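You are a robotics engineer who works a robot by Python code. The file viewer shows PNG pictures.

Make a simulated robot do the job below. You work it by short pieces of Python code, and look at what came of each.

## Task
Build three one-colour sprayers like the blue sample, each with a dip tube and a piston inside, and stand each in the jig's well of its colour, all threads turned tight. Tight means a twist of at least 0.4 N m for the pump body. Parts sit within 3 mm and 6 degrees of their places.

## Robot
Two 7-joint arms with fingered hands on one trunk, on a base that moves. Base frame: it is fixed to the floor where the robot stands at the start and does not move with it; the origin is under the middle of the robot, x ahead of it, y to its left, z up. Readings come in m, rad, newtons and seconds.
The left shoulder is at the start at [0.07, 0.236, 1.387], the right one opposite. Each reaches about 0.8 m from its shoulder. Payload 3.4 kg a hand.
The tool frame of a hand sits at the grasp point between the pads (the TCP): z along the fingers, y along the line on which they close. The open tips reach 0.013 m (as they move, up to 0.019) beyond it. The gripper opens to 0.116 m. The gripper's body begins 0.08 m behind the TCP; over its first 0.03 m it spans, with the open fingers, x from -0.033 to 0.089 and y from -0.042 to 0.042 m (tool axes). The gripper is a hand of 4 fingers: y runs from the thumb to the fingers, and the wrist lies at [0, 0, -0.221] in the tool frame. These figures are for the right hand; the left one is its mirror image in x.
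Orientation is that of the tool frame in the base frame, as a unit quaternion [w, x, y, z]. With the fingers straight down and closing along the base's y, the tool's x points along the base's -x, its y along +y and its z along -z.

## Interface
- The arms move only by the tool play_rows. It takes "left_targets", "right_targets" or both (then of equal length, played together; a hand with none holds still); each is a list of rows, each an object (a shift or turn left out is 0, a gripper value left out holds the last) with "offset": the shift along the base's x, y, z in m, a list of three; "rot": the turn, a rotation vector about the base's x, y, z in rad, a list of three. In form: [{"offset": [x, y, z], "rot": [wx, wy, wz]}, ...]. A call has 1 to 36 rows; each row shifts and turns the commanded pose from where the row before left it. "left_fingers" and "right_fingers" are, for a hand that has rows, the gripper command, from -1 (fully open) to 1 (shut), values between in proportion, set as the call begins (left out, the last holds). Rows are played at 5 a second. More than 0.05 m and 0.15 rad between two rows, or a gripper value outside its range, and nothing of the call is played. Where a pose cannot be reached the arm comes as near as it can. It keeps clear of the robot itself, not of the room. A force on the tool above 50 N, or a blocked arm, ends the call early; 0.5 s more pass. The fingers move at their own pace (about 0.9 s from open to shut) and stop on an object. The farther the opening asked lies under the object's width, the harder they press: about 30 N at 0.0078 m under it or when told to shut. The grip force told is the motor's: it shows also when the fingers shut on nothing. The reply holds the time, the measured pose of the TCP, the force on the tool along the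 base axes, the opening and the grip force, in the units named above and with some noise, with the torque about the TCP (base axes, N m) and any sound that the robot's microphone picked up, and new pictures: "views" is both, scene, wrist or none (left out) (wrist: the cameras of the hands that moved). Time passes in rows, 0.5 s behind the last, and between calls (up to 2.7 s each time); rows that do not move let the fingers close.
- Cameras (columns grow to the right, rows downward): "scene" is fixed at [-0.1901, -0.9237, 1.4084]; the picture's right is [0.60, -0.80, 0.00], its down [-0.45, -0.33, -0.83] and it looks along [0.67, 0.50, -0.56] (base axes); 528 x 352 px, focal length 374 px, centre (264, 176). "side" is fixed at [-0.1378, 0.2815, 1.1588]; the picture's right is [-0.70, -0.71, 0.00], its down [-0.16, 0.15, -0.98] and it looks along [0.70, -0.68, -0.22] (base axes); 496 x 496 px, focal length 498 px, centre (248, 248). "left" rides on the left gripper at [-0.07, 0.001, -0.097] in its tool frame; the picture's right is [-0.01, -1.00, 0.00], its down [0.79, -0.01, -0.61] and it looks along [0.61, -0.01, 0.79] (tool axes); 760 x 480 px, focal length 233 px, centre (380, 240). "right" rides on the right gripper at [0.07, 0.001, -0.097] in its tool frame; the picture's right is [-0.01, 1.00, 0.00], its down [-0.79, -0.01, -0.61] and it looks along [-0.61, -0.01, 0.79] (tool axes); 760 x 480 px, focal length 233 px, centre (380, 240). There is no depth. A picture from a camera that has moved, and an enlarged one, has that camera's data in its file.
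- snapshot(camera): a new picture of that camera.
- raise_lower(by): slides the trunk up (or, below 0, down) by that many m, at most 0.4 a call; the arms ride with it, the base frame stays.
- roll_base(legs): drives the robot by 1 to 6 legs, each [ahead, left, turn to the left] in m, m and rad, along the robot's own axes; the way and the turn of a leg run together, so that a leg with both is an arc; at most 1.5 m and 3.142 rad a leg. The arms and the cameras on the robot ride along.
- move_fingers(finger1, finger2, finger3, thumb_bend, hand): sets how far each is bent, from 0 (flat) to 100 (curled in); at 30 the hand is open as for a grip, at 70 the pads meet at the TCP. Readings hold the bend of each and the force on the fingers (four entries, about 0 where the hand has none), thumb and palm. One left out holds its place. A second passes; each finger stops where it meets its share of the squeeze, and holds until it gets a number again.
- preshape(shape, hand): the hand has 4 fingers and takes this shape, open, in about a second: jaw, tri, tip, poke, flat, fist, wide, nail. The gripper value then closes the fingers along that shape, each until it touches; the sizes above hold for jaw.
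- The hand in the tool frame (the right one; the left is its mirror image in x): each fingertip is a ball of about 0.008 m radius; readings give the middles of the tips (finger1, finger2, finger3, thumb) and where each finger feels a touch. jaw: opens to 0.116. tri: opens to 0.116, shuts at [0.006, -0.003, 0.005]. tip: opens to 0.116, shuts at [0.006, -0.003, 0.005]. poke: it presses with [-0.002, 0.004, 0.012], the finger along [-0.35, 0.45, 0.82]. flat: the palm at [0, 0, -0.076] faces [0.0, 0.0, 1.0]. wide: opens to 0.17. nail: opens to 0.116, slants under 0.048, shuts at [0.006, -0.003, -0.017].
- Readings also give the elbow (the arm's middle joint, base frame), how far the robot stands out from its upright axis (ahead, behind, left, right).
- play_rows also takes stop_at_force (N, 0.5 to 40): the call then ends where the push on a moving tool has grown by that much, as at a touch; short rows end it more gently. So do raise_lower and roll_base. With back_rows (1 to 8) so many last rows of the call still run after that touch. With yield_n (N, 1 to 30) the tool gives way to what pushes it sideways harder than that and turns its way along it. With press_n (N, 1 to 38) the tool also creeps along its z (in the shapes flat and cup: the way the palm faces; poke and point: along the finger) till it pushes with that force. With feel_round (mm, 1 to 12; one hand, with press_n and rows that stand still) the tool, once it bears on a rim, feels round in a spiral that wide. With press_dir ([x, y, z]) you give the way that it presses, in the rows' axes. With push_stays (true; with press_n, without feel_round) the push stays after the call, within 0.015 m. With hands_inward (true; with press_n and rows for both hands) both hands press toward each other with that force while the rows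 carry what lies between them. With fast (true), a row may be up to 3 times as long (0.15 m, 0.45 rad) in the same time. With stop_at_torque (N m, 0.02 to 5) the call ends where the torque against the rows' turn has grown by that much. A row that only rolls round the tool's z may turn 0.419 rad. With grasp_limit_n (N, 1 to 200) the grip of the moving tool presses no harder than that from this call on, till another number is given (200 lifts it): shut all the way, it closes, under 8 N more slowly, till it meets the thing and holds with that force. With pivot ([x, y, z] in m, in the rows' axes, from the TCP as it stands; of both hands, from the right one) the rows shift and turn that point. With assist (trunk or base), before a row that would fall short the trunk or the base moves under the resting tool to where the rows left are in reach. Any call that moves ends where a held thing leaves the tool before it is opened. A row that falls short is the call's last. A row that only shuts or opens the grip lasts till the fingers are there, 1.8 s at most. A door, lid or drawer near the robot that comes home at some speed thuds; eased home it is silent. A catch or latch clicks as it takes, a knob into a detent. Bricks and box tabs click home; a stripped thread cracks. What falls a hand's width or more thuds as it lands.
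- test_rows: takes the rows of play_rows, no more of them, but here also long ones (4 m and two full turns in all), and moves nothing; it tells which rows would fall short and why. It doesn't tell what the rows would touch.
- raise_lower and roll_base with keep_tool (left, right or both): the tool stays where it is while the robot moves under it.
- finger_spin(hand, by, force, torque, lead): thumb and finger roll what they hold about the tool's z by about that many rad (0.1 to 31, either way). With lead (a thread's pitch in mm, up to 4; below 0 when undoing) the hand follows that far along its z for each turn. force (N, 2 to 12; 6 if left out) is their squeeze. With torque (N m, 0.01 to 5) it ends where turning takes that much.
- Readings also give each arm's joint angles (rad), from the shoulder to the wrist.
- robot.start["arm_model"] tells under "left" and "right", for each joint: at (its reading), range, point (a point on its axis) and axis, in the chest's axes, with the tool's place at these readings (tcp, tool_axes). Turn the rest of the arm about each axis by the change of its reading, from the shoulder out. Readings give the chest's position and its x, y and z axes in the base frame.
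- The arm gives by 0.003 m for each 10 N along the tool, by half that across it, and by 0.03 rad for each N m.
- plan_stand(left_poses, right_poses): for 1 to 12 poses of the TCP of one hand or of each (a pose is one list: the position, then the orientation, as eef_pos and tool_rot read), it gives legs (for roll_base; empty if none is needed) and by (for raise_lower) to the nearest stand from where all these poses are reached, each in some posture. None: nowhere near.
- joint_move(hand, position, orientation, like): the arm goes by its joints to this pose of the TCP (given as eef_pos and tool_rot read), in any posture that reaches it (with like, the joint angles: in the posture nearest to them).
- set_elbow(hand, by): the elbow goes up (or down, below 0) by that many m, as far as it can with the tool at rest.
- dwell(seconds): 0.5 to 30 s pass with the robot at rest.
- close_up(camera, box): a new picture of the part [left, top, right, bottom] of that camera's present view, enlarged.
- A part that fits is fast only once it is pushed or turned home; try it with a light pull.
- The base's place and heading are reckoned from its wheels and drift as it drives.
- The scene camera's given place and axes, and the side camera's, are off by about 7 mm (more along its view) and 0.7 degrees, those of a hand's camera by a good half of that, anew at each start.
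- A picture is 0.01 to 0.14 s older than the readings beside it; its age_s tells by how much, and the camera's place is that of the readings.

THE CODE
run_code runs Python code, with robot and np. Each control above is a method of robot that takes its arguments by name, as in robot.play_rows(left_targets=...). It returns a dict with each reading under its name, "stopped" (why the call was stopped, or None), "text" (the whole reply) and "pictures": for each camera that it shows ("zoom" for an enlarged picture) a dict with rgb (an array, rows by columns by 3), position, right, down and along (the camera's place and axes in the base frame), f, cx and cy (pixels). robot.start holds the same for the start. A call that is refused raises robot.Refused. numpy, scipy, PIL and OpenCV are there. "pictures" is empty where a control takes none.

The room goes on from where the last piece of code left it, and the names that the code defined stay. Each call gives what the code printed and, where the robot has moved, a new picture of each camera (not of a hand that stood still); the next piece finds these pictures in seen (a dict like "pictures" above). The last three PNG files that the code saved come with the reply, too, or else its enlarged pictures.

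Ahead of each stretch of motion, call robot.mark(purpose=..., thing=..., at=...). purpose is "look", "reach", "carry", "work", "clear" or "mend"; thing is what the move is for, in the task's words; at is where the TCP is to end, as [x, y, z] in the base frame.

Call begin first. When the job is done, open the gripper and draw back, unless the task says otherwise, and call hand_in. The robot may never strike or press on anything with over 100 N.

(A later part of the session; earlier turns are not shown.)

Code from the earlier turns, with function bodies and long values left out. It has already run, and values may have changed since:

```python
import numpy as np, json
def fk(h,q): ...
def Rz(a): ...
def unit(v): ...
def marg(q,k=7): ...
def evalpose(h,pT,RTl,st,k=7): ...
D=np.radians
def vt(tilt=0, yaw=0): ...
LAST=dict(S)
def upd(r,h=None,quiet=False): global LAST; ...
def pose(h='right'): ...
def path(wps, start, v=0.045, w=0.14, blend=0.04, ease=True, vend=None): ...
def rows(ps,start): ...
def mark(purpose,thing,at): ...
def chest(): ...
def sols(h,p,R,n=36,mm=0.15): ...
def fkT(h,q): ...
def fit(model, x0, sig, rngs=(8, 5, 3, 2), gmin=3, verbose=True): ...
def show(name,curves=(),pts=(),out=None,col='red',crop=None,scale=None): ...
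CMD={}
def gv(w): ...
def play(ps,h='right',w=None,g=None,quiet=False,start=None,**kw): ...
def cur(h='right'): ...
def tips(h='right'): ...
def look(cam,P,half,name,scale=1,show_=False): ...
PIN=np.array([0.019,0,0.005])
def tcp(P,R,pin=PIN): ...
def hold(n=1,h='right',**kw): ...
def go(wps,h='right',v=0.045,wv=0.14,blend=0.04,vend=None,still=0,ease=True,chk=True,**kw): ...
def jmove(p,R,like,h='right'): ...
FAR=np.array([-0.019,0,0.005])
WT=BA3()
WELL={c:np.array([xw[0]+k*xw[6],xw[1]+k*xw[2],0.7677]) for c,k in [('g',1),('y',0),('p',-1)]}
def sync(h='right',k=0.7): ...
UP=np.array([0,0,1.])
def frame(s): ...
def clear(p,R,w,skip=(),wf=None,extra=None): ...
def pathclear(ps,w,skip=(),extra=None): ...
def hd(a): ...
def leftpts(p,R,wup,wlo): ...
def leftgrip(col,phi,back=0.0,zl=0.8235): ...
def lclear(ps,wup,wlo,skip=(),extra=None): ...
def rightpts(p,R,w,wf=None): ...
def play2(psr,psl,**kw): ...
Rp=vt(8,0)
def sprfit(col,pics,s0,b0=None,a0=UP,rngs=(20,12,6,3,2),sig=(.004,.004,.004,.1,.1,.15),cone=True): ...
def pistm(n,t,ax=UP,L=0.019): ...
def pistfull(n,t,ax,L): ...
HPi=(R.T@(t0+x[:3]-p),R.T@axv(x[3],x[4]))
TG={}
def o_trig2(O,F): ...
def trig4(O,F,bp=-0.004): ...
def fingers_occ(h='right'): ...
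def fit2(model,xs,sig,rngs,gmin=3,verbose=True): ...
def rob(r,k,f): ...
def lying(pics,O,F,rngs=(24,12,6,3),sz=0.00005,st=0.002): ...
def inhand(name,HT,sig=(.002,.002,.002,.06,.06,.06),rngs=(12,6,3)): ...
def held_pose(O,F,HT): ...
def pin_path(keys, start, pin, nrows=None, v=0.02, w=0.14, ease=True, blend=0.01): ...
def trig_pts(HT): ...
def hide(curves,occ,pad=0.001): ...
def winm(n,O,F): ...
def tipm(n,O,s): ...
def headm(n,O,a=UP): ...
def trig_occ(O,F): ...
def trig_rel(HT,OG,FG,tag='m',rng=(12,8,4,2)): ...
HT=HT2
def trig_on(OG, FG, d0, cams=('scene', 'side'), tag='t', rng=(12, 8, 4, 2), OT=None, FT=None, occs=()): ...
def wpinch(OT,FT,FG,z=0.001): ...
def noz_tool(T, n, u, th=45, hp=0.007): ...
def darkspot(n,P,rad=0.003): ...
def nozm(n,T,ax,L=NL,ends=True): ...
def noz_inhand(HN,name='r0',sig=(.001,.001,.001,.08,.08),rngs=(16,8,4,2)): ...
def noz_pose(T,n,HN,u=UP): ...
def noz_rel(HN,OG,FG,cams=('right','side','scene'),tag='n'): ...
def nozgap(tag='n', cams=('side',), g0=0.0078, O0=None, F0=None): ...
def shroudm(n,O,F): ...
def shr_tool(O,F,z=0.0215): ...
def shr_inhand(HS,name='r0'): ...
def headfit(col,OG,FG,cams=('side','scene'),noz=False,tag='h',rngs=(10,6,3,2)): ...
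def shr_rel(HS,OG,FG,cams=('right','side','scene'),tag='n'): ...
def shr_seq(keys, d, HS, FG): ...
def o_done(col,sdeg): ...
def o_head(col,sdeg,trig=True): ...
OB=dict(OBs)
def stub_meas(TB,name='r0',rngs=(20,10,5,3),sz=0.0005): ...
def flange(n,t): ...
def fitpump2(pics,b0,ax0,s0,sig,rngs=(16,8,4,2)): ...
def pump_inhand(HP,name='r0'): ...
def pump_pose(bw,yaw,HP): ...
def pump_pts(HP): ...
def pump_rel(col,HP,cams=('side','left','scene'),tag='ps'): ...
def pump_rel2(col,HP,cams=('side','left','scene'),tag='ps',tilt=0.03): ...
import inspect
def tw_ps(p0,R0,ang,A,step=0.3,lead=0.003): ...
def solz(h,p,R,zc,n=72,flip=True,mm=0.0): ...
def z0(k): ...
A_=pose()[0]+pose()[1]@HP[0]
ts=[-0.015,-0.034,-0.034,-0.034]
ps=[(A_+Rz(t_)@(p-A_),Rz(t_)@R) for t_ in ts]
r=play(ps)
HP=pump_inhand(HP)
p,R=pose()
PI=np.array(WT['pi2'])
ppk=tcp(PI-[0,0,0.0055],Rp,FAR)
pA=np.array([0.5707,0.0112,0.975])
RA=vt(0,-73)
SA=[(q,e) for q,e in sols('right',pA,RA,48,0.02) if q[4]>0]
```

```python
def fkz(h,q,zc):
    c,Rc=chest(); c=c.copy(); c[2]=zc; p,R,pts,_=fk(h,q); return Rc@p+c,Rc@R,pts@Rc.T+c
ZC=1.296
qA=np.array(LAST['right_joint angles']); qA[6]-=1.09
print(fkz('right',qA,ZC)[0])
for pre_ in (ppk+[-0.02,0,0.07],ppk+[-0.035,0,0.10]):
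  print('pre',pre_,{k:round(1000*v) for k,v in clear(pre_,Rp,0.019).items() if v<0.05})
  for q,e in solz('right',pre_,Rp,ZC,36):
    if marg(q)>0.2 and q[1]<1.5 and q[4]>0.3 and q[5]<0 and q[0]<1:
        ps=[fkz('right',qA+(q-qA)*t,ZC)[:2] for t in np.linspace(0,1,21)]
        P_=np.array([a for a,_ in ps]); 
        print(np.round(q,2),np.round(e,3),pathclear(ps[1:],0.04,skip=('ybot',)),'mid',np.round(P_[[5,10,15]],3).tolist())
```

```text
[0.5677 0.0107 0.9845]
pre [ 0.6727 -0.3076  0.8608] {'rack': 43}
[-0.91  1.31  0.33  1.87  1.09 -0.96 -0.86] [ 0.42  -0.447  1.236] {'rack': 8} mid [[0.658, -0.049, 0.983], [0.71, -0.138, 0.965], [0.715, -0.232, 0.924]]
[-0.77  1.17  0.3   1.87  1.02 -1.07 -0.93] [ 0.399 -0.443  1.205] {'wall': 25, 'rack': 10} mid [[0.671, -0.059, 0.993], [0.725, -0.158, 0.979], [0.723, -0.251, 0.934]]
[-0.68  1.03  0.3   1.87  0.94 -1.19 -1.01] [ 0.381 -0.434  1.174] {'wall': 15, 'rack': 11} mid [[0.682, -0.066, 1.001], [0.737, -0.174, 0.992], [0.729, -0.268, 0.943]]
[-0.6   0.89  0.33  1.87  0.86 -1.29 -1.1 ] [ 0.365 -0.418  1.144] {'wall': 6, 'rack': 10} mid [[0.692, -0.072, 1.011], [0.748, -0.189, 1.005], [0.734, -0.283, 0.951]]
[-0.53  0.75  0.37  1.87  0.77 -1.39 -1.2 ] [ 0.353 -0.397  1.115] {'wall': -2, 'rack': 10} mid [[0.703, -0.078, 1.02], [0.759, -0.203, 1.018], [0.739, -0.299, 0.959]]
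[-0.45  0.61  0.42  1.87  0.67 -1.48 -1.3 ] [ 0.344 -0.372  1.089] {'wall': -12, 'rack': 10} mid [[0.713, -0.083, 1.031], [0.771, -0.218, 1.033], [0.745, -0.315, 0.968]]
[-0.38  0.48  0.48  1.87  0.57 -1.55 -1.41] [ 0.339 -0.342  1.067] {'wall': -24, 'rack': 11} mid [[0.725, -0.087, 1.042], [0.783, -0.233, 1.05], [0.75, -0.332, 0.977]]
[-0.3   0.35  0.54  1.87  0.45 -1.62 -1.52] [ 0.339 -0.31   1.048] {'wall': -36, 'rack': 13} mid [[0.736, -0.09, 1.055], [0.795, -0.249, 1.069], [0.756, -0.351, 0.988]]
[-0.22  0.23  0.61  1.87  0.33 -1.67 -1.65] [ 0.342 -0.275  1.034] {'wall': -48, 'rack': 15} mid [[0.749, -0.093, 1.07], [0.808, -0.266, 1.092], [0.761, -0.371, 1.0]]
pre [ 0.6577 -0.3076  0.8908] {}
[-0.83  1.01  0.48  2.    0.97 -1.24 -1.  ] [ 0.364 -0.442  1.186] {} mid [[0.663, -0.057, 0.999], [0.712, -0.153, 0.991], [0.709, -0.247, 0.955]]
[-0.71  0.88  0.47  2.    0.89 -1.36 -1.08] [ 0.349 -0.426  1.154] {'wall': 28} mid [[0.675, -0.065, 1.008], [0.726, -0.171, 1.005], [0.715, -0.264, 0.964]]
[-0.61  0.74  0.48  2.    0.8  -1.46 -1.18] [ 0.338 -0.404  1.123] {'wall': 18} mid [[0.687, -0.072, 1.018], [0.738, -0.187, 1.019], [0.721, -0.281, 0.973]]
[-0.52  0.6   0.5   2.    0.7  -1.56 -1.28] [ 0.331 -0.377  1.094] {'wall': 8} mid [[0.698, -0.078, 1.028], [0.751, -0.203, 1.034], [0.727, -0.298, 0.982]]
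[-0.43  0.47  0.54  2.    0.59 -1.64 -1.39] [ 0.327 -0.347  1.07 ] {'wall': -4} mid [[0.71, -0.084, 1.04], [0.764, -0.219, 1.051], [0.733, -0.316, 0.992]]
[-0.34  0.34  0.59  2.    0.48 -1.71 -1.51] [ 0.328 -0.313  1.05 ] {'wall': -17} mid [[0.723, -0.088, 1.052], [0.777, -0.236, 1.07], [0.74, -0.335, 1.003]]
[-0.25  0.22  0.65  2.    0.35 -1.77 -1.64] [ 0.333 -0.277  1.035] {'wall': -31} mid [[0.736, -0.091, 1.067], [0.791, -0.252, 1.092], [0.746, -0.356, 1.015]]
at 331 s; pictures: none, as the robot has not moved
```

```python
sync('right'); CMD['left']=None
pls,Rls=leftgrip('y',-12,0.10,0.8275)
p,R=cur(); A_=np.array([0.5707,0.0117,0]); ang_=D(62.6)
prof=np.array([0,0,0.5,1,1,1,1,1,1,1,0.6,0.3]); ts=ang_*np.cumsum(prof)/prof.sum(); print(np.diff(ts).max())
psr=[(A_+Rz(t_)@(p-A_),Rz(t_)@R) for t_ in ts]
psl=[cur('left')]*3+path([(pls,Rls)],cur('left'),v=0.02); psl+= [psl[-1]]*(len(psr)-len(psl)); print(len(psl),len(psr),lclear(psl,0.094,0.094))
print(robot.test_rows(right_targets=rows(psr,cur()),left_targets=rows(psl,cur('left')))['text'])
mark('work','yellow bottle',psr[-1][0])
r=play2(psr,psl,left_fingers=gv(0.092))
HP=pump_inhand(HP); p,R=pose(); print('spout',np.degrees(np.arctan2(*(R@HP[2])[[1,0]])),p+R@HP[0]-WELL['y'],R@HP[1])
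```

```text
0.13006858473195843
12 12 {'ybot': 4, 'gbot': 6, 'wells': 4}
every row is in reach
left fingertips at the last pose, as now bent (base frame): [[0.463, -0.141, 0.866], [0.472, -0.129, 0.828], [0.422, -0.201, 0.828], [0.43, -0.188, 0.865]]
right fingertips at the last pose, as now bent (base frame): [[0.536, -0.206, 0.897], [0.533, -0.244, 0.896], [0.516, -0.242, 0.896], [0.521, -0.204, 0.896]]
right t=335.2 p [0.5726 0.0106 0.8989] z [-0.005 -0.006 -1.   ] y [ 0.958  0.287 -0.007] F [-0.5 -0.6 -0.4] M [-0.06 -0.02  0.01] w 0.0072 gf 17.7 
   q [-1.08  2.52  0.74  2.18  1.64 -0.93  1.5 ] elbow [ 0.597 -0.231  1.303] chest z 1.211 stopped None
   >> left joints allow a turn about the tool's z of: [2.793, -2.618] | right joints allow a turn about the tool's z of: [1.396, -4.538] | stops so far: 1, the hardest at 55 N
left t=335.2 p [0.4713 0.0339 0.8463] z [ 0.982 -0.187  0.005] y [0.187 0.982 0.003] F [-0.4 -0.2  0.3] M [-0.02 -0.02  0.02] w 0.0917 gf 0.1 
   q [-0.52  0.24 -0.9   1.75  0.61  0.5   0.74] elbow [0.023 0.235 0.968] chest z 1.211 stopped None
   >> left joints allow a turn about the tool's z of: [2.793, -2.618] | right joints allow a turn about the tool's z of: [1.396, -4.538] | stops so far: 1, the hardest at 55 N
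fit [-0.2 -0.2  0.1] [ 0.9  0.5 -4.6] [] inliers 0.59
in tool: base [ 1.  -1.  14.3] axis [-0.036 -0.003 -0.999] spout [-0.993 -0.125  0.037]
spout -80.55799926406925 [ 0.0006 -0.001   0.1169] [ 0.013  -0.0293  0.9995]
at 335 s; pictures: scene, right, left, side, r0.png
```

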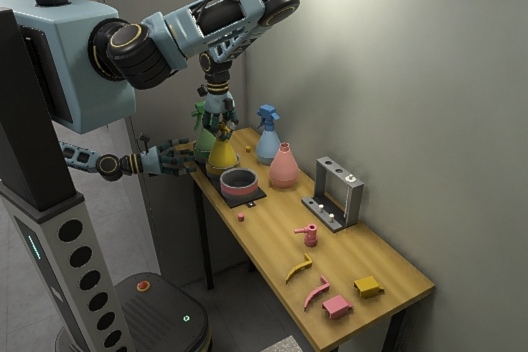

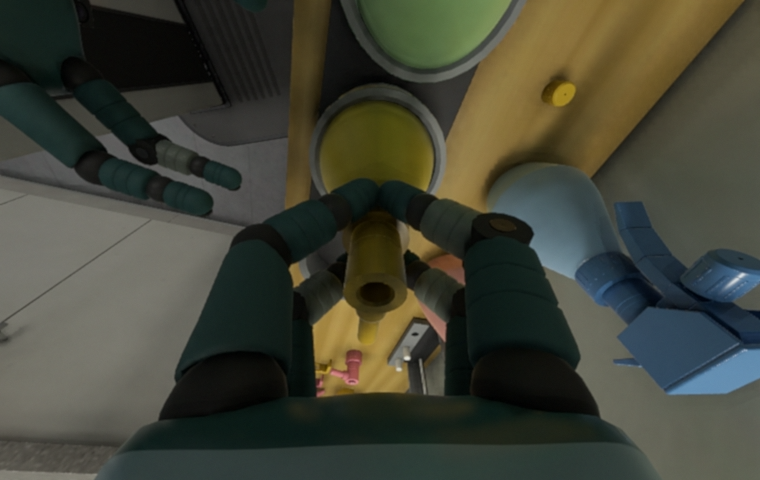

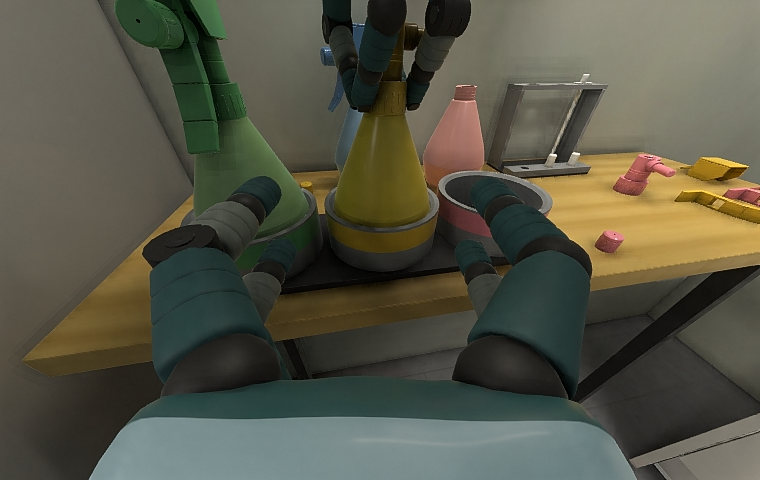

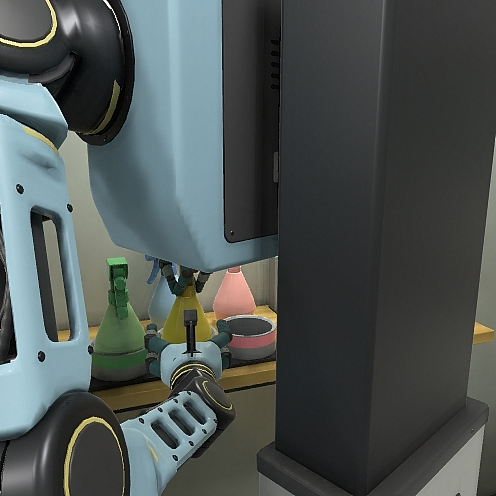

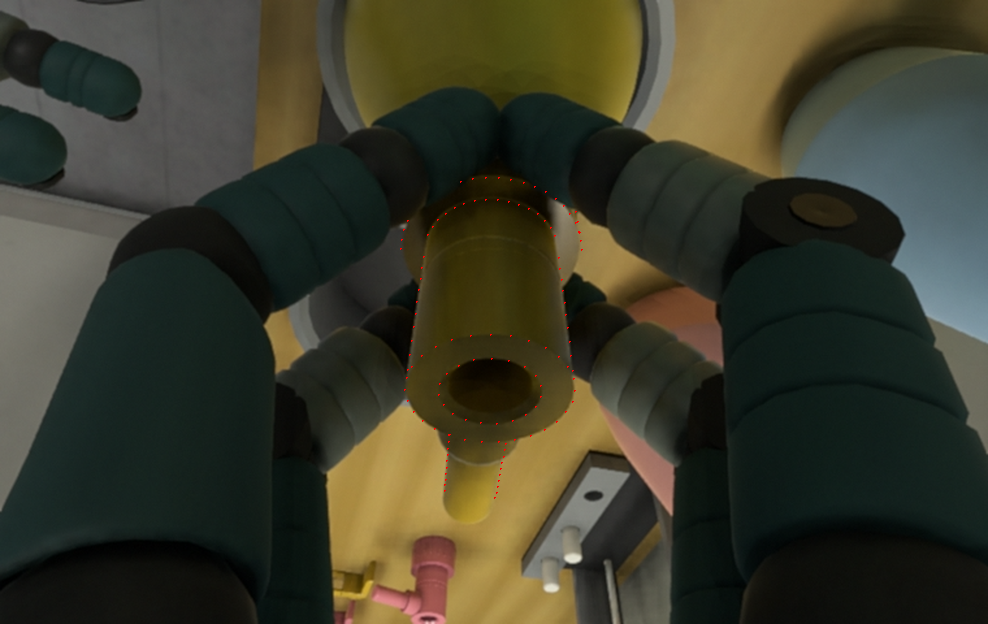

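```python
sync('right'); p,R=cur(); A_=np.array([0.5707,0.0117,0])
ps=[(A_+Rz(t_)@(p-A_),Rz(t_)@R) for t_ in (D(5),D(8))]
play(ps,quiet=True)
mark('clear','yellow pump body',p+[0,0,0.085])
hold(1,w=0.042); tips()
r=robot.raise_lower(by=0.085,keep_tool='left'); upd(r,'right'); upd(r,'left'); CMD['right']=None; CMD['left']=None
look('right',WELL['y']+[0,0,0.15],0.05,'r0'); look('side',WELL['y']+[0,0,0.15],0.05,'s0'); look('scene',WELL['y']+[0,0,0.15],0.05,'c0')
by_,ay_,sy_=sprfit('y',['r0','s0','c0'],-73)
```

```text
right t=337.0 p [0.5725 0.0115 0.8992] z [-0.006 -0.004 -1.   ] y [ 0.912  0.41  -0.007] F [ 0.2 -0.2  0.2] M [-0.    0.05  0.02] w 0.044 gf 0.1 
   q [-1.08  2.53  0.74  2.18  1.64 -0.92  1.37] elbow [ 0.599 -0.232  1.302] chest z 1.211 stopped None
   >> right joints allow a turn about the tool's z of: [1.571, -4.363] | stops so far: 1, the hardest at 55 N
   err mm [0.  0.5 0.1] rot [ 0.002  0.004 -0.017]
tips [[18.8, 29.4, 3.6], [-19.8, 28.3, 3.6], [-19.6, -29.7, 4.3], [18.1, -30.2, 4.2]] forces [0.1, 0.1, 0.0, 0.0, 0.0, 0.0] bend [55.0, 55.0, 55.0, 54.0]
right t=339.0 p [0.5728 0.0111 0.9837] z [-0.006 -0.004 -1.   ] y [ 0.912  0.41  -0.007] F [-0.8 -0.   0.1] M [ 0.01  0.   -0.01] w 0.0437 gf 0.2 
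   q [-1.09  2.52  0.75  2.18  1.63 -0.94  1.37] elbow [ 0.597 -0.234  1.386] chest z 1.2957 stopped None
   >> stops so far: 1, the hardest at 55 N
left t=339.0 p [0.4716 0.0348 0.8453] z [ 0.982 -0.187  0.005] y [0.187 0.982 0.003] F [-0.3  0.2  0.6] M [ 0.01  0.01 -0.02] w 0.0917 gf 0.0 
   q [-0.34  0.17 -0.98  1.32  0.56  0.74  0.93] elbow [0.07  0.235 1.033] chest z 1.2957 stopped None
   >> stops so far: 1, the hardest at 55 N
fit [ 0.0008  0.0008  0.0006  0.0123  0.0089 -0.0823] inliers 0.52
pump base rel well [  0.8   0.8 116.6] axis [ 0.009 -0.012  1.   ] lean 0.9 spout -77.7
at 339 s; pictures: scene, right, left, side, q.png
```

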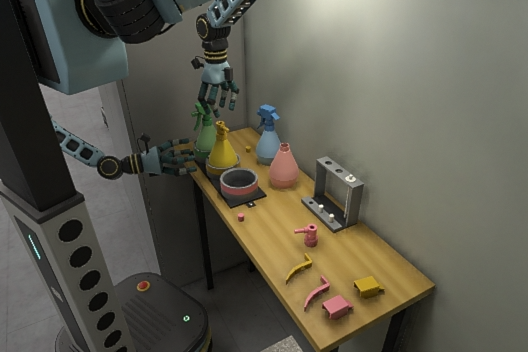

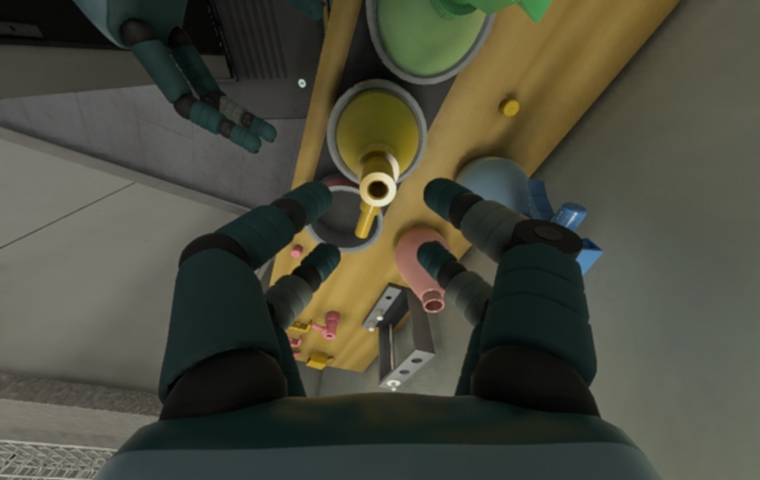

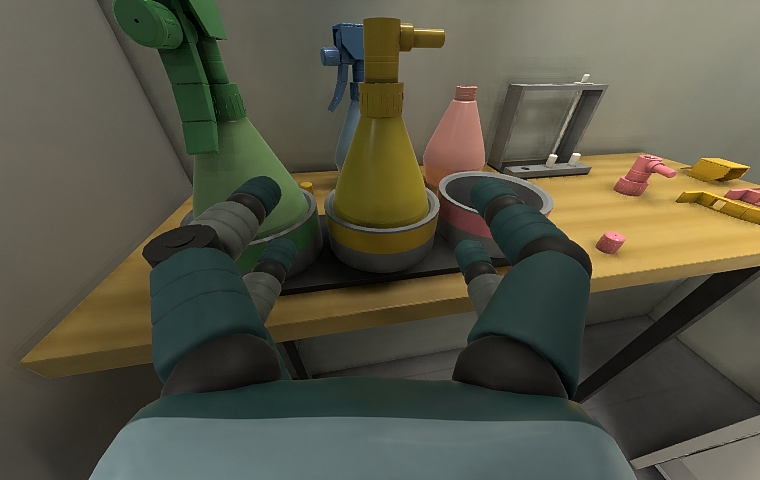

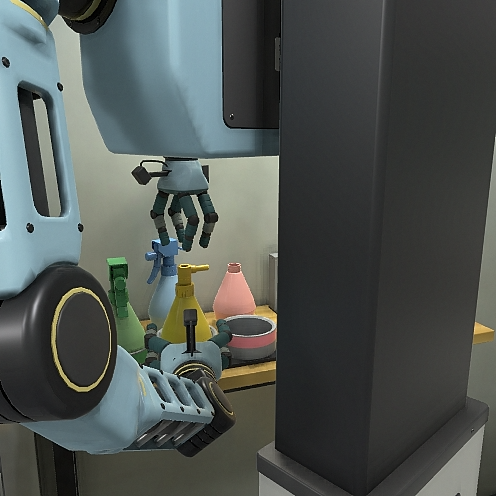

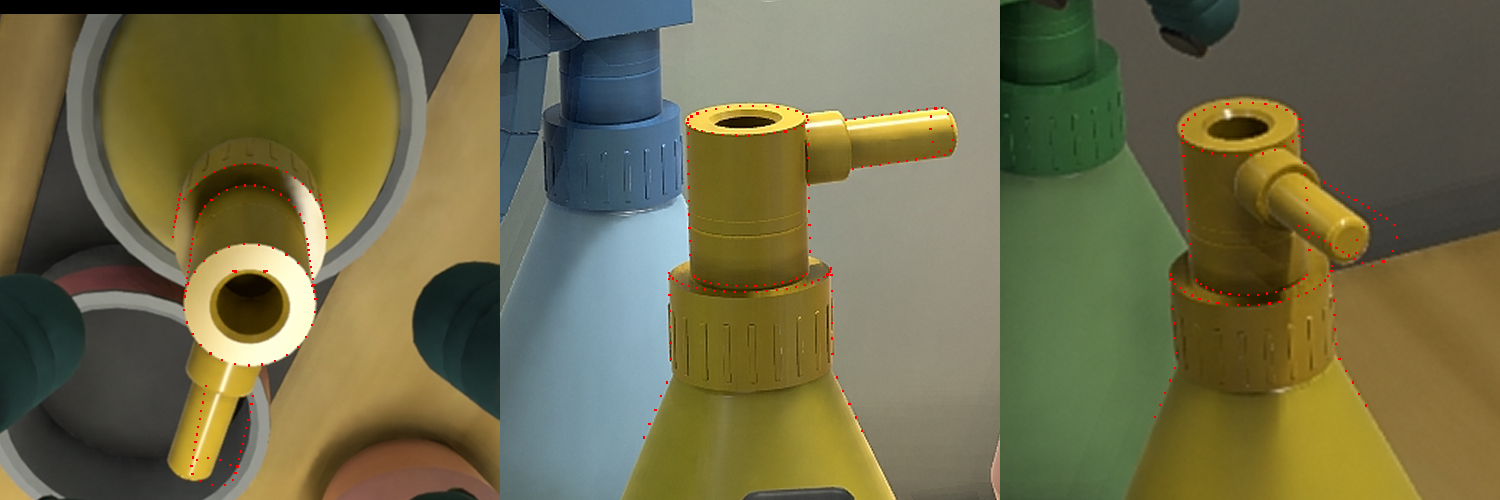

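```python
by_,ay_,sy_=sprfit('y',['r0','s0','c0'],-86)
```

```text
fit [0.0008 0.0008 0.0011 0.0053 0.0069 0.0232] inliers 0.63
pump base rel well [  0.8   0.8 117.1] axis [ 0.007 -0.005  1.   ] lean 0.5 spout -84.7
at 339 s; pictures: q.png
```

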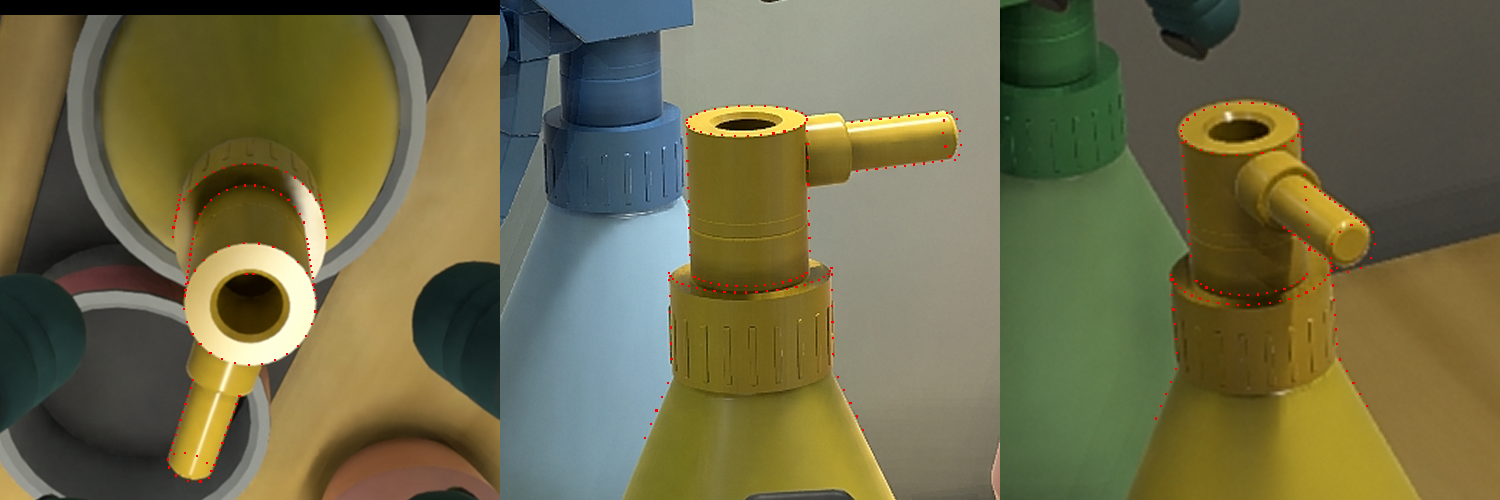

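```python
print(LAST['clock'],pose(),pose('left')[0]); print(HT,TG['y'],TG['p'])
```

```text
339.0 (array([0.5728, 0.0111, 0.9837]), array([[-0.4099,  0.9121, -0.0059],
       [ 0.9121,  0.4099, -0.0042],
       [-0.0014, -0.0071, -1.    ]])) [0.4716 0.0348 0.8453]
(array([-0.0391,  0.0226, -0.0107]), array([[ 0.1304, -0.7009, -0.7013],
       [-0.9865, -0.0211, -0.1623],
       [ 0.099 ,  0.713 , -0.6942]])) (array([ 0.5659, -0.4186,  0.7686]), array([[-0.0615, -0.    ,  0.9981],
       [-0.9981, -0.    , -0.0615],
       [ 0.    , -1.    ,  0.    ]])) (array([ 0.5595, -0.4921,  0.7685]), array([[-0.004, -0.   ,  1.   ],
       [-1.   , -0.   , -0.004],
       [ 0.   , -1.   ,  0.   ]]))
at 339 s; pictures: none, as the robot has not moved
```

```python
def hh(RPt,LPt): return 1000*float(np.min(np.linalg.norm(RPt[:,None,:3]-LPt[None,:,:3],axis=2)-RPt[:,None,3]-LPt[None,:,3]))
stn=(0.1833,-0.0021,D(24.2),1.296)
for sdeg in (-84.7,-75):
    OGy=WELL['y']+[0,0,0.161]; FGy=frame(hd(D(sdeg))); OB['ybot']=o_head('y',sdeg,False)
    for d_ in (0.03,0.014):
        p_,R_=held_pose(OGy+FGy[:,0]*d_,FGy,HT)
        print(sdeg,d_,np.round(p_,3),np.round(R_[:,2],2),{k:round(1000*v) for k,v in clear(p_,R_,0.012).items() if v<0.03},
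          [round(hh(rightpts(p_,R_,0.012),leftpts(*leftgrip('y',-12,b_,0.826),0.092,0.092))) for b_ in (0,0.04,0.07,0.10)],'wd',[round(hh(rightpts(p_-R_[:,2]*0.04,R_,0.012),leftpts(*leftgrip('y',-12,b_,0.826),0.092,0.092))) for b_ in (0,0.04,0.07,0.10)],evalpose('right',p_,R_,stn)[:2])
```

```text
-84.7 0.03 [ 0.557 -0.048  0.898] [ 0.72 -0.03 -0.69] {'ybot': 7} [-1, 10, 28, 45] wd [23, 27, 34, 49] (np.float64(0.2256430061633865), array([ 0.3272,  0.8381, -1.4698,  2.2876, -0.3541, -1.762 ,  0.0881]))
-84.7 0.014 [ 0.555 -0.032  0.898] [ 0.72 -0.03 -0.69] {'ybot': -1} [6, 12, 32, 41] wd [10, 28, 33, 49] (np.float64(0.25861771300660097), array([ 0.0552,  0.7225, -1.193 ,  2.2547, -0.4975, -1.708 , -0.1127]))
-75 0.03 [ 0.567 -0.049  0.898] [ 0.71  0.09 -0.69] {'ybot': 7} [-1, 13, 28, 47] wd [26, 28, 39, 52] (np.float64(0.18206814266082771), array([ 1.2246,  0.7313, -2.3715,  2.3312, -0.0181, -1.6852,  0.564 ]))
-75 0.014 [ 0.563 -0.034  0.898] [ 0.71  0.09 -0.69] {'ybot': -1} [4, 15, 31, 46] wd [22, 27, 35, 50] (np.float64(0.20608092687376312), array([ 0.9778,  0.8006, -2.1075,  2.3072, -0.1133, -1.7048,  0.3694]))
at 339 s; pictures: none, as the robot has not moved
```

```python
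def rep(nm,p_,R_,w_,stn,Lp=None,skip=()):
    e_=evalpose('right',p_,R_,stn)
    print(nm,np.round(p_,3),{k:round(1000*v) for k,v in clear(p_,R_,w_,skip).items() if v<0.03},'L',None if Lp is None else round(hh(rightpts(p_,R_,w_),Lp)),round(e_[0],2),None if e_[1] is None else np.round(e_[1],2))
Lc=leftpts(*leftgrip('y',-12,-0.0015,0.826),0.05,0.076)
for sdeg in (-84.7,-75):
    OGy=WELL['y']+[0,0,0.161]; FGy=frame(hd(D(sdeg))); s_=FGy[:,0]; OB['ybot']=o_head('y',sdeg,True); print(sdeg)
    rep('wpinch',*wpinch(OGy+s_*0.014,FGy,FGy),0.028,stn,Lc)
    rep('wpinch0',*wpinch(OGy,FGy,FGy),0.016,stn,Lc)
    for th in (15,20,25,30):
        for a_ in (0.067,0.047):
            rep('noz %d %.3f'%(th,a_),*noz_tool(OGy+s_*a_,-s_,UP,th),0.016,stn,Lc)
    rep('shr',*shr_tool(OGy,FGy),0.029,stn,Lc)
```

```text
-84.7
wpinch [ 0.576 -0.045  0.935] {'ybot': 9} L 48 0.3 [ 1.69  0.98 -2.21  2.22  1.28 -1.11  1.62]
wpinch0 [ 0.575 -0.031  0.935] {'ybot': 0} L 50 0.32 [ 1.67  0.92 -2.18  2.19  1.29 -1.11  1.65]
noz 15 0.067 [ 0.577 -0.057  0.912] {'ybot': 12} L 29 0.81 [ 0.39  1.34 -1.39  1.71  0.12  0.81  2.11]
noz 15 0.047 [ 0.575 -0.037  0.912] {'ybot': 3} L 17 0.78 [ 0.61  1.31 -1.63  1.73  0.21  0.76  2.05]
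noz 20 0.067 [ 0.577 -0.059  0.913] {'ybot': 12} L 32 0.73 [ 0.48  1.39 -1.46  1.79  0.07  0.71  2.17]
noz 20 0.047 [ 0.575 -0.039  0.913] {'ybot': 3} L 19 0.71 [ 0.75  1.36 -1.74  1.81  0.16  0.66  2.11]
noz 25 0.067 [ 0.577 -0.06   0.914] {'ybot': 12} L 35 0.65 [ 0.66  1.44 -1.62  1.86  0.01  0.61  2.25]
noz 25 0.047 [ 0.576 -0.04   0.914] {'ybot': 3} L 21 0.63 [ 0.96  1.39 -1.93  1.88  0.11  0.55  2.19]
noz 30 0.067 [ 0.578 -0.061  0.915] {'ybot': 12} L 38 0.58 [ 1.02  1.47 -1.96  1.93 -0.08  0.51  2.36]
noz 30 0.047 [ 0.576 -0.041  0.915] {'ybot': 3} L 24 0.56 [-0.47  1.17 -0.25  1.95  2.22 -0.64 -0.13]
shr [0.571 0.005 0.955] {'ybot': 6} L 67 0.36 [ 1.7   0.8  -2.12  2.16  1.38 -1.14 -1.44]
-75
wpinch [ 0.585 -0.043  0.935] {'ybot': 9} L 49 0.33 [ 1.68  0.97 -2.19  2.18  1.3  -1.11  1.42]
wpinch0 [ 0.582 -0.029  0.935] {'ybot': 0} L 50 0.34 [ 1.67  0.92 -2.17  2.17  1.31 -1.11  1.45]
noz 15 0.067 [ 0.589 -0.055  0.912] {'ybot': 12} L 32 0.78 [ 0.76  1.26 -1.71  1.56  0.02  0.97  2.22]
noz 15 0.047 [ 0.584 -0.036  0.912] {'ybot': 3} L 19 0.75 [-0.28  0.71 -0.09  1.59  2.08 -1.26 -0.27]
noz 20 0.067 [ 0.589 -0.057  0.913] {'ybot': 12} L 35 0.72 [ 0.88  1.3  -1.81  1.64 -0.04  0.87  2.28]
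noz 20 0.047 [ 0.584 -0.037  0.913] {'ybot': 3} L 21 0.79 [-0.31  0.73 -0.06  1.67  1.99 -1.22 -0.18]
noz 25 0.067 [ 0.59  -0.058  0.914] {'ybot': 12} L 38 0.75 [-0.36  0.74  0.02  1.72  1.9  -1.26 -0.11]
noz 25 0.047 [ 0.584 -0.039  0.914] {'ybot': 3} L 24 0.77 [-0.34  0.75 -0.04  1.75  1.9  -1.19 -0.09]
noz 30 0.067 [ 0.59  -0.059  0.915] {'ybot': 12} L 41 0.72 [-0.36  0.97 -0.12  1.79  2.02 -1.05 -0.09]
noz 30 0.047 [ 0.585 -0.04   0.915] {'ybot': 3} L 26 0.7 [-0.31  0.99 -0.21  1.82  2.01 -0.99 -0.06]
shr [0.573 0.005 0.955] {'ybot': 6} L 67 0.36 [ 1.7   0.8  -2.12  2.15  1.39 -1.14 -1.62]
at 339 s; pictures: none, as the robot has not moved
```

```python
SY=-84.7; OB['ybot']=o_head('y',SY,False)
qA=np.array(LAST['right_joint angles'])
pre_=ppk+[-0.05,0,0.10]
for q,e in sols('right',pre_,Rp,48,0.15):
    if q[1]<1.5 and q[4]>0.3 and q[5]<0 and q[0]<1:
        ps=[fkT('right',qA+(q-qA)*t)[:2] for t in np.linspace(0,1,21)]
        P_=np.array([a for a,_ in ps]); 
        print(np.round(q,2),np.round(e,3),{k:round(1000*min(clear(a,b,0.044)[k] for a,b in ps)) for k in ('wall','rack','sample','pbot','ybot')},'mid',np.round(P_[[5,10,15]],3).tolist())
```

```text
[-0.93  1.    0.54  2.06  0.97 -1.22 -0.97] [ 0.354 -0.446  1.195] {'wall': 53, 'rack': 45, 'sample': 55, 'pbot': 65, 'ybot': 37} mid [[0.656, -0.054, 0.993], [0.699, -0.147, 0.982], [0.694, -0.24, 0.947]]
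[-0.83  0.9   0.51  2.06  0.91 -1.3  -1.04] [ 0.341 -0.435  1.17 ] {'wall': 44, 'rack': 46, 'sample': 57, 'pbot': 79, 'ybot': 38} mid [[0.665, -0.061, 1.0], [0.71, -0.162, 0.992], [0.699, -0.254, 0.955]]
[-0.75  0.8   0.51  2.06  0.85 -1.38 -1.11] [ 0.331 -0.42   1.146] {'wall': 36, 'rack': 47, 'sample': 60, 'pbot': 93, 'ybot': 39} mid [[0.674, -0.067, 1.007], [0.72, -0.175, 1.002], [0.704, -0.267, 0.961]]
[-0.67  0.7   0.51  2.06  0.79 -1.46 -1.18] [ 0.323 -0.403  1.123] {'wall': 28, 'rack': 48, 'sample': 61, 'pbot': 106, 'ybot': 40} mid [[0.683, -0.073, 1.014], [0.729, -0.187, 1.013], [0.709, -0.28, 0.968]]
[-0.6   0.6   0.53  2.06  0.72 -1.53 -1.26] [ 0.317 -0.383  1.101] {'wall': 20, 'rack': 48, 'sample': 63, 'pbot': 113, 'ybot': 40} mid [[0.692, -0.078, 1.022], [0.739, -0.2, 1.024], [0.713, -0.293, 0.975]]
[-0.52  0.5   0.55  2.06  0.64 -1.6  -1.34] [ 0.313 -0.36   1.081] {'wall': 10, 'rack': 48, 'sample': 65, 'pbot': 118, 'ybot': 40} mid [[0.701, -0.082, 1.03], [0.749, -0.212, 1.036], [0.718, -0.306, 0.982]]
[-0.46  0.4   0.58  2.06  0.56 -1.66 -1.43] [ 0.312 -0.335  1.064] {'wall': 1, 'rack': 48, 'sample': 67, 'pbot': 122, 'ybot': 40} mid [[0.71, -0.086, 1.038], [0.758, -0.224, 1.048], [0.723, -0.319, 0.99]]
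[-0.39  0.3   0.62  2.06  0.47 -1.71 -1.53] [ 0.313 -0.309  1.049] {'wall': -9, 'rack': 49, 'sample': 67, 'pbot': 122, 'ybot': 40} mid [[0.72, -0.09, 1.048], [0.769, -0.236, 1.063], [0.728, -0.334, 0.998]]
[-0.31  0.21  0.66  2.06  0.38 -1.76 -1.62] [ 0.317 -0.281  1.037] {'wall': -20, 'rack': 49, 'sample': 68, 'pbot': 122, 'ybot': 40} mid [[0.729, -0.092, 1.059], [0.779, -0.249, 1.079], [0.732, -0.349, 1.007]]
at 339 s; pictures: none, as the robot has not moved
```

```python
mark('reach','piston for the yellow sprayer',ppk)
r=jmove(pre_,Rp,[-0.85,0.92,0.52,2.06,0.92,-1.28,-1.03])
sync()
look('right',PI,0.03,'r0')
m0=hide(pistm('r0',PI),fingers_occ(),-0.001)
x=fit(lambda x:[(n,C+x) for n,C in m0],np.zeros(3),[.003,.003,.0003],rngs=(24,12,6,3)); print(PI+x); show('r0',[C+x for _,C in m0]); PI2=PI+x
```

```text
right t=342.6 p [ 0.643  -0.3067  0.8913] z [ 0.136  0.002 -0.991] y [0.001 1.    0.002] F [-0.8 -0.1  0.5] M [-0.05  0.01 -0.01] w 0.0436 gf 0.0 
   q [-0.84  0.91  0.51  2.05  0.92 -1.29 -1.03] elbow [ 0.341 -0.436  1.177] chest z 1.2969 stopped None
   >> stops so far: 1, the hardest at 55 N
   err mm [0.3 0.9 0.5] [ 0.002  0.003 -0.001]
fit [ 0.0009 -0.0004  0.0001] inliers 0.95
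[ 0.7131 -0.3081  0.7941]
at 343 s; pictures: scene, right, left, side, r0.png
```

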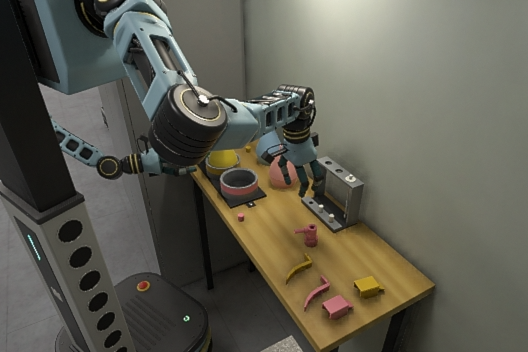

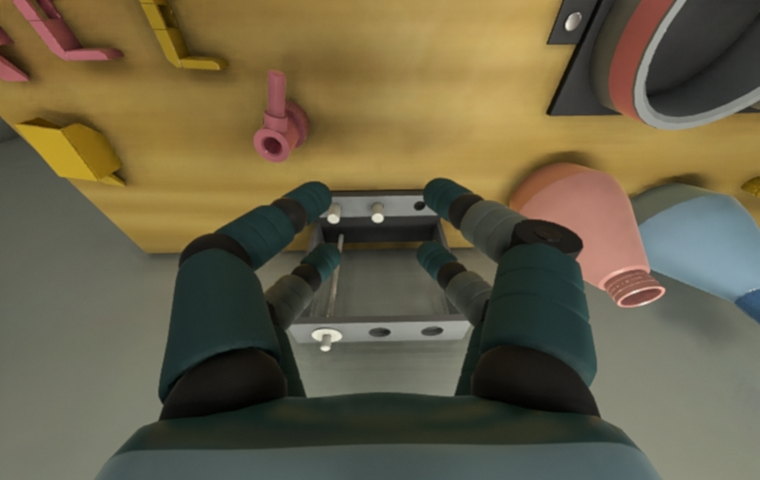

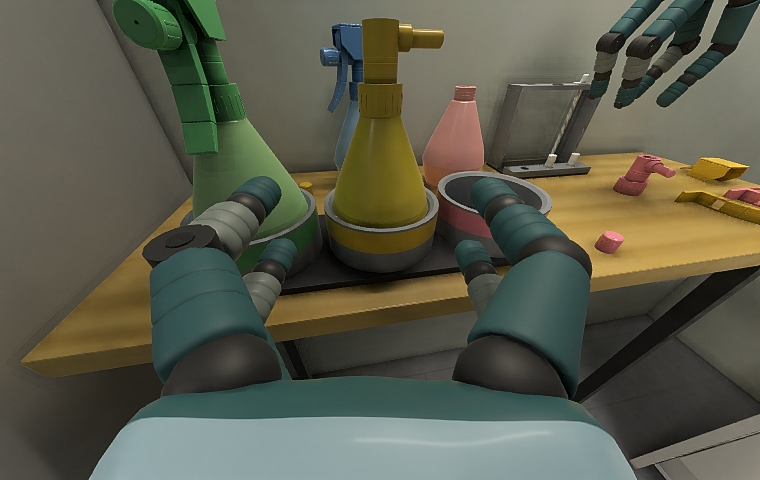

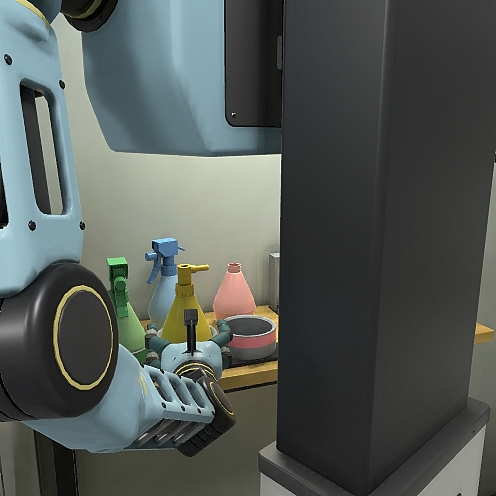

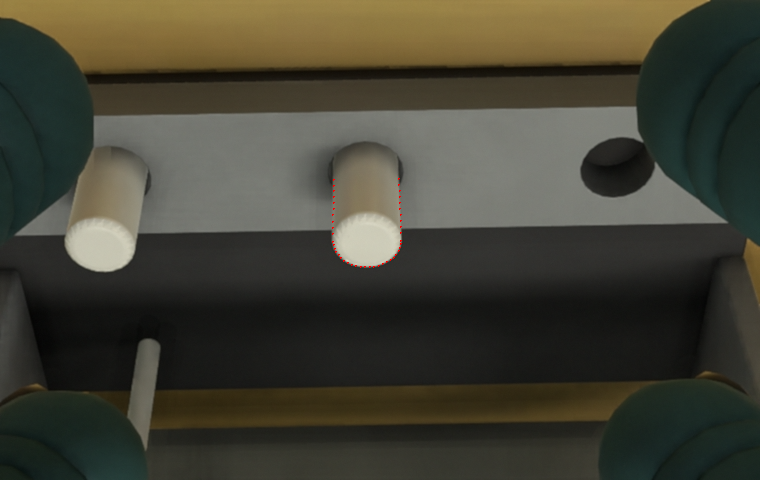

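```python
ppk=tcp(PI2-[0,0,0.0055],Rp,FAR)
wps=[(ppk+[-0.008,0,0.04],Rp),(ppk+[0,0,0.018],Rp)]
print(pathclear(path(wps,cur(),v=0.03),0.03,skip=('pis',)),pathclear([(ppk,Rp)],0.019,skip=('pis',)))
r=go(wps,v=0.03,blend=0.015,w=0.019); sync(); tips()
look('right',PI2,0.025,'r0')
m0=hide(pistm('r0',PI2),fingers_occ(),-0.001)
x=fit(lambda x:[(n,C+x) for n,C in m0],np.zeros(3),[.003,.003,.0005],rngs=(24,12,6,3)); print(PI2+x); show('r0',[C+x for _,C in m0]); PI3=PI2+x
```

```text
{'rack': 20} {'table': 15, 'rack': 7, 'ppump': 27}
right t=344.3 p [ 0.6957 -0.3089  0.8091] z [ 0.139 -0.001 -0.99 ] y [-0.001  1.    -0.001] F [-0.7  0.3  0.4] M [ 0.03 -0.03  0.  ] w 0.0198 gf 0.0 
   q [-0.42  0.96  0.05  1.65  0.88 -1.11 -1.09] elbow [ 0.402 -0.412  1.141] chest z 1.2969 stopped None
   >> right joints allow a turn about the tool's z of: [6.109, -2.094] | stops so far: 1, the hardest at 55 N
   err mm [ 2.  -0.8  0.2] rot [-0.001  0.     0.001]
tips [[19.0, 17.1, 3.9], [-18.6, 17.1, 3.6], [-19.4, -17.6, 4.3], [18.3, -18.1, 4.2]] forces [0.0, 0.0, 0.0, 0.0, 0.0, 0.0] bend [64.0, 64.0, 64.0, 63.0]
fit [-0.0003 -0.0006  0.0013] inliers 1.00
[ 0.7129 -0.3087  0.7953]
at 344 s; pictures: scene, right, side, r0.png
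```

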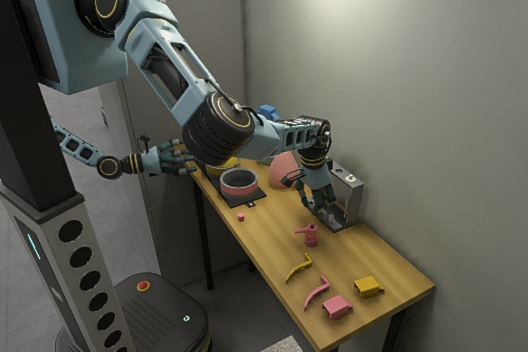

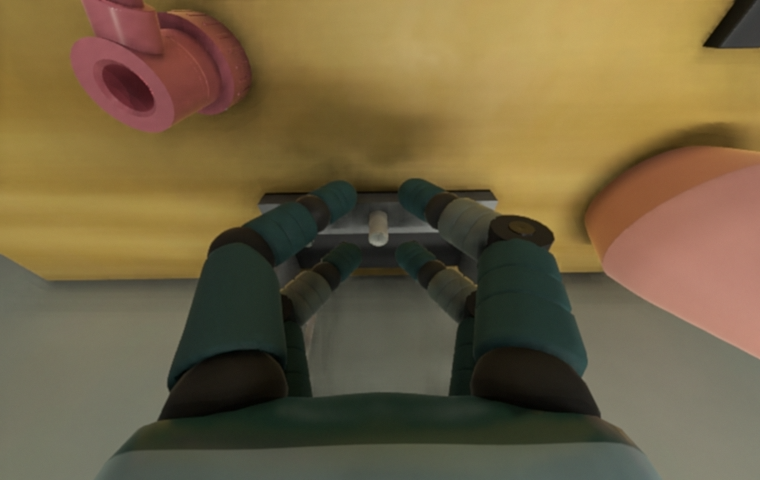

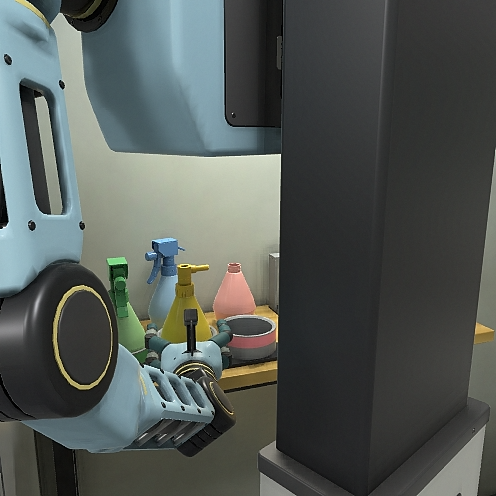

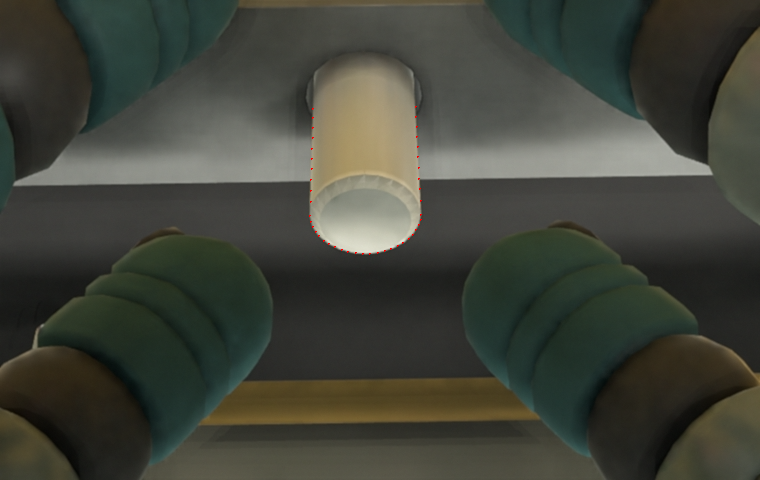

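```python
PIm=np.array([0.7131,-0.3087,0.7948]); ppk=tcp(PIm-[0,0,0.0055],Rp,FAR)
r=go([(ppk,Rp)],v=0.008,vend=[0.4,0.8]); sync()
look('right',PIm,0.025,'r0')
m0=hide(pistm('r0',PIm),fingers_occ(),-0.001)
x=fit(lambda x:[(n,C+x) for n,C in m0],np.zeros(3),[.003,.003,.0005],rngs=(24,12,6,3)); show('r0',[C+x for _,C in m0]); p,R=cur(); print('top in tool',np.round(1000*R.T@(PIm+x-p),1),'pinch-level',np.round(1000*R.T@(PIm+x-[0,0,0.0055]-p),1))
```

```text
right t=345.5 p [ 0.6927 -0.3105  0.7899] z [ 0.139 -0.001 -0.99 ] y [-0.001  1.    -0.001] F [0.1 0.  0.4] M [-0.02  0.05  0.01] w 0.0199 gf 0.0 
   q [-0.39  0.93  0.01  1.6   0.86 -1.08 -1.11] elbow [ 0.397 -0.403  1.137] chest z 1.2969 stopped None
   >> right joints allow a turn about the tool's z of: [6.109, -2.094] | stops so far: 1, the hardest at 55 N
   err mm [-0.9 -1.8 -1.7] rot [-0.001  0.     0.001]
fit [ 0.0002 -0.0007 -0.001 ] inliers 0.86
top in tool [-20.7   0.6  -0.5] pinch-level [-19.9   0.6   4.9]
at 345 s; pictures: scene, right, side, r0.png
```

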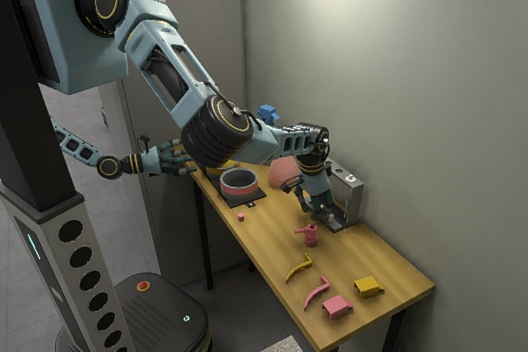

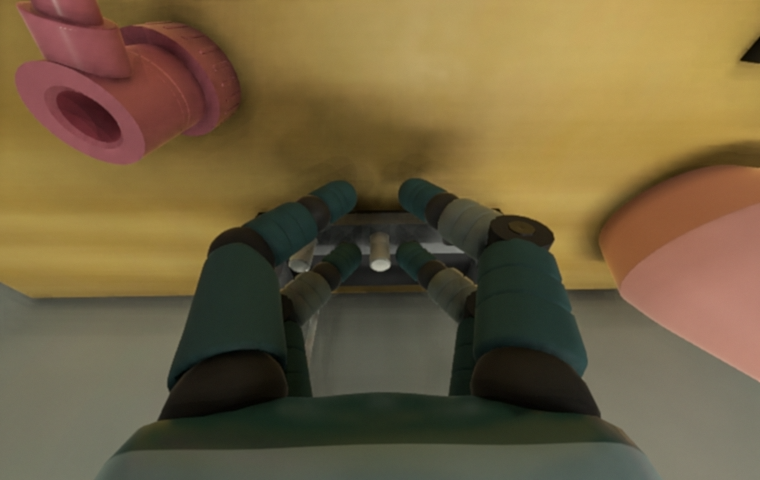

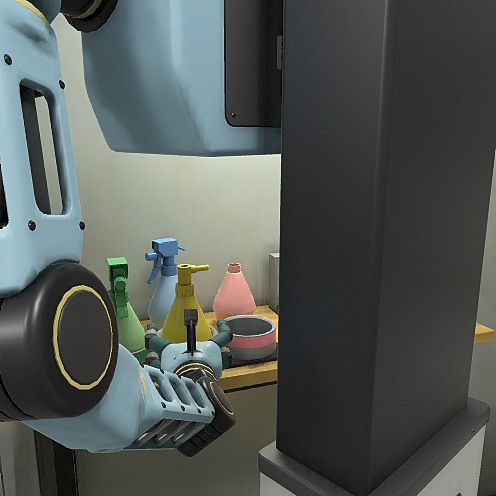

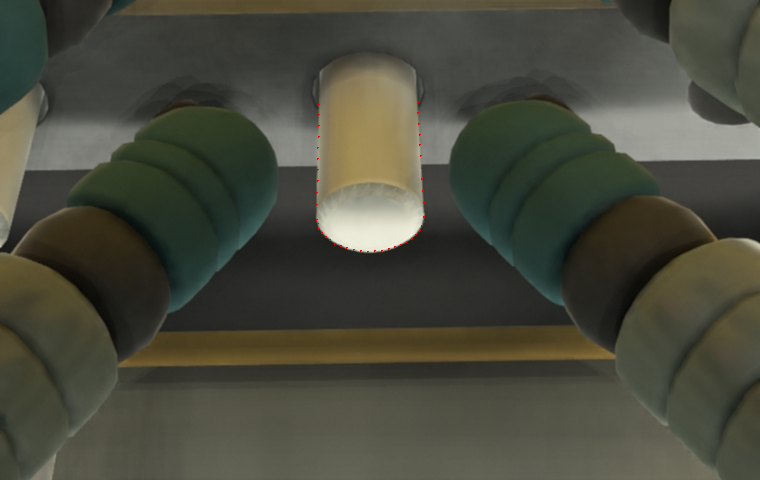

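```python
hold(2,g=1,grasp_limit_n=4); tips(); sync()
if min(LAST['right_finger forces'][1:3])>1:
    p,R=cur(); mark('carry','piston for the yellow sprayer',[0.551,0.012,0.955])
    r=go([(p+[0,0,0.035],R)],v=0.012,vend=[0.7]); sync(); tips()
    p,R=cur(); t_=p+R@HPi[0]; look('right',t_-[0,0,0.012],0.025,'r0')
    def unp(x): return t_+x[:3],unit(UP+[x[3],x[4],0])
    x=fit(lambda x:pistfull('r0',*unp(x),0.030),np.zeros(5),[.001,.001,.0007,.05,.05],rngs=(16,8,4,2)); t2_,ax_=unp(x); show('r0',[C for _,C in pistfull('r0',t2_,ax_,0.030)])
    HPi2=(R.T@(t2_-p),R.T@ax_); print(HPi2,ax_)
```

```text
right t=346.9 p [ 0.6929 -0.3106  0.79  ] z [ 0.141 -0.001 -0.99 ] y [-0.001  1.    -0.001] F [-0.4 -1.3  0.2] M [0.01 0.01 0.  ] w 0.0015 gf 4.1 
   q [-0.39  0.93  0.01  1.6   0.85 -1.08 -1.11] elbow [ 0.4   -0.405  1.138] chest z 1.2969 stopped None
   >> right joints allow a turn about the tool's z of: [6.109, -2.094] | stops so far: 1, the hardest at 55 N
   err mm [-0.  -0.6 -0.4] rot [-0.    -0.002  0.   ]
tips [[19.3, 6.4, 3.6], [-18.8, 11.8, 3.6], [-19.1, -11.2, 5.2], [18.0, -6.2, 4.9]] forces [0.0, 4.3, 4.2, 0.1, 0.0, 0.1] bend [71.0, 68.0, 68.0, 71.0]
right t=348.3 p [ 0.6912 -0.3084  0.8261] z [ 0.141 -0.001 -0.99 ] y [-0.001  1.    -0.001] F [-0.3 -1.  -0.7] M [0.   0.   0.02] w 0.0015 gf 4.1 
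   q [-0.48  0.99  0.12  1.72  0.9  -1.14 -1.06] elbow [ 0.394 -0.419  1.154] chest z 1.2969 stopped None
   >> right joints allow a turn about the tool's z of: [6.283, -2.094] | stops so far: 1, the hardest at 55 N
   err mm [-1.8  2.1  1. ] rot [-0.    -0.001  0.   ]
tips [[19.3, 6.4, 3.6], [-18.8, 11.8, 3.6], [-19.1, -11.2, 5.2], [18.0, -6.2, 4.9]] forces [0.0, 4.2, 4.1, 0.1, 0.0, 0.0] bend [71.0, 68.0, 68.0, 71.0]
fit [-0.0002  0.0001  0.0002 -0.0328 -0.0133] inliers 0.85
(array([-0.0203,  0.0001, -0.001 ]), array([-0.1076, -0.014 , -0.9941])) [-0.0327 -0.0133  0.9994]
at 348 s; pictures: scene, right, side, r0.png
```

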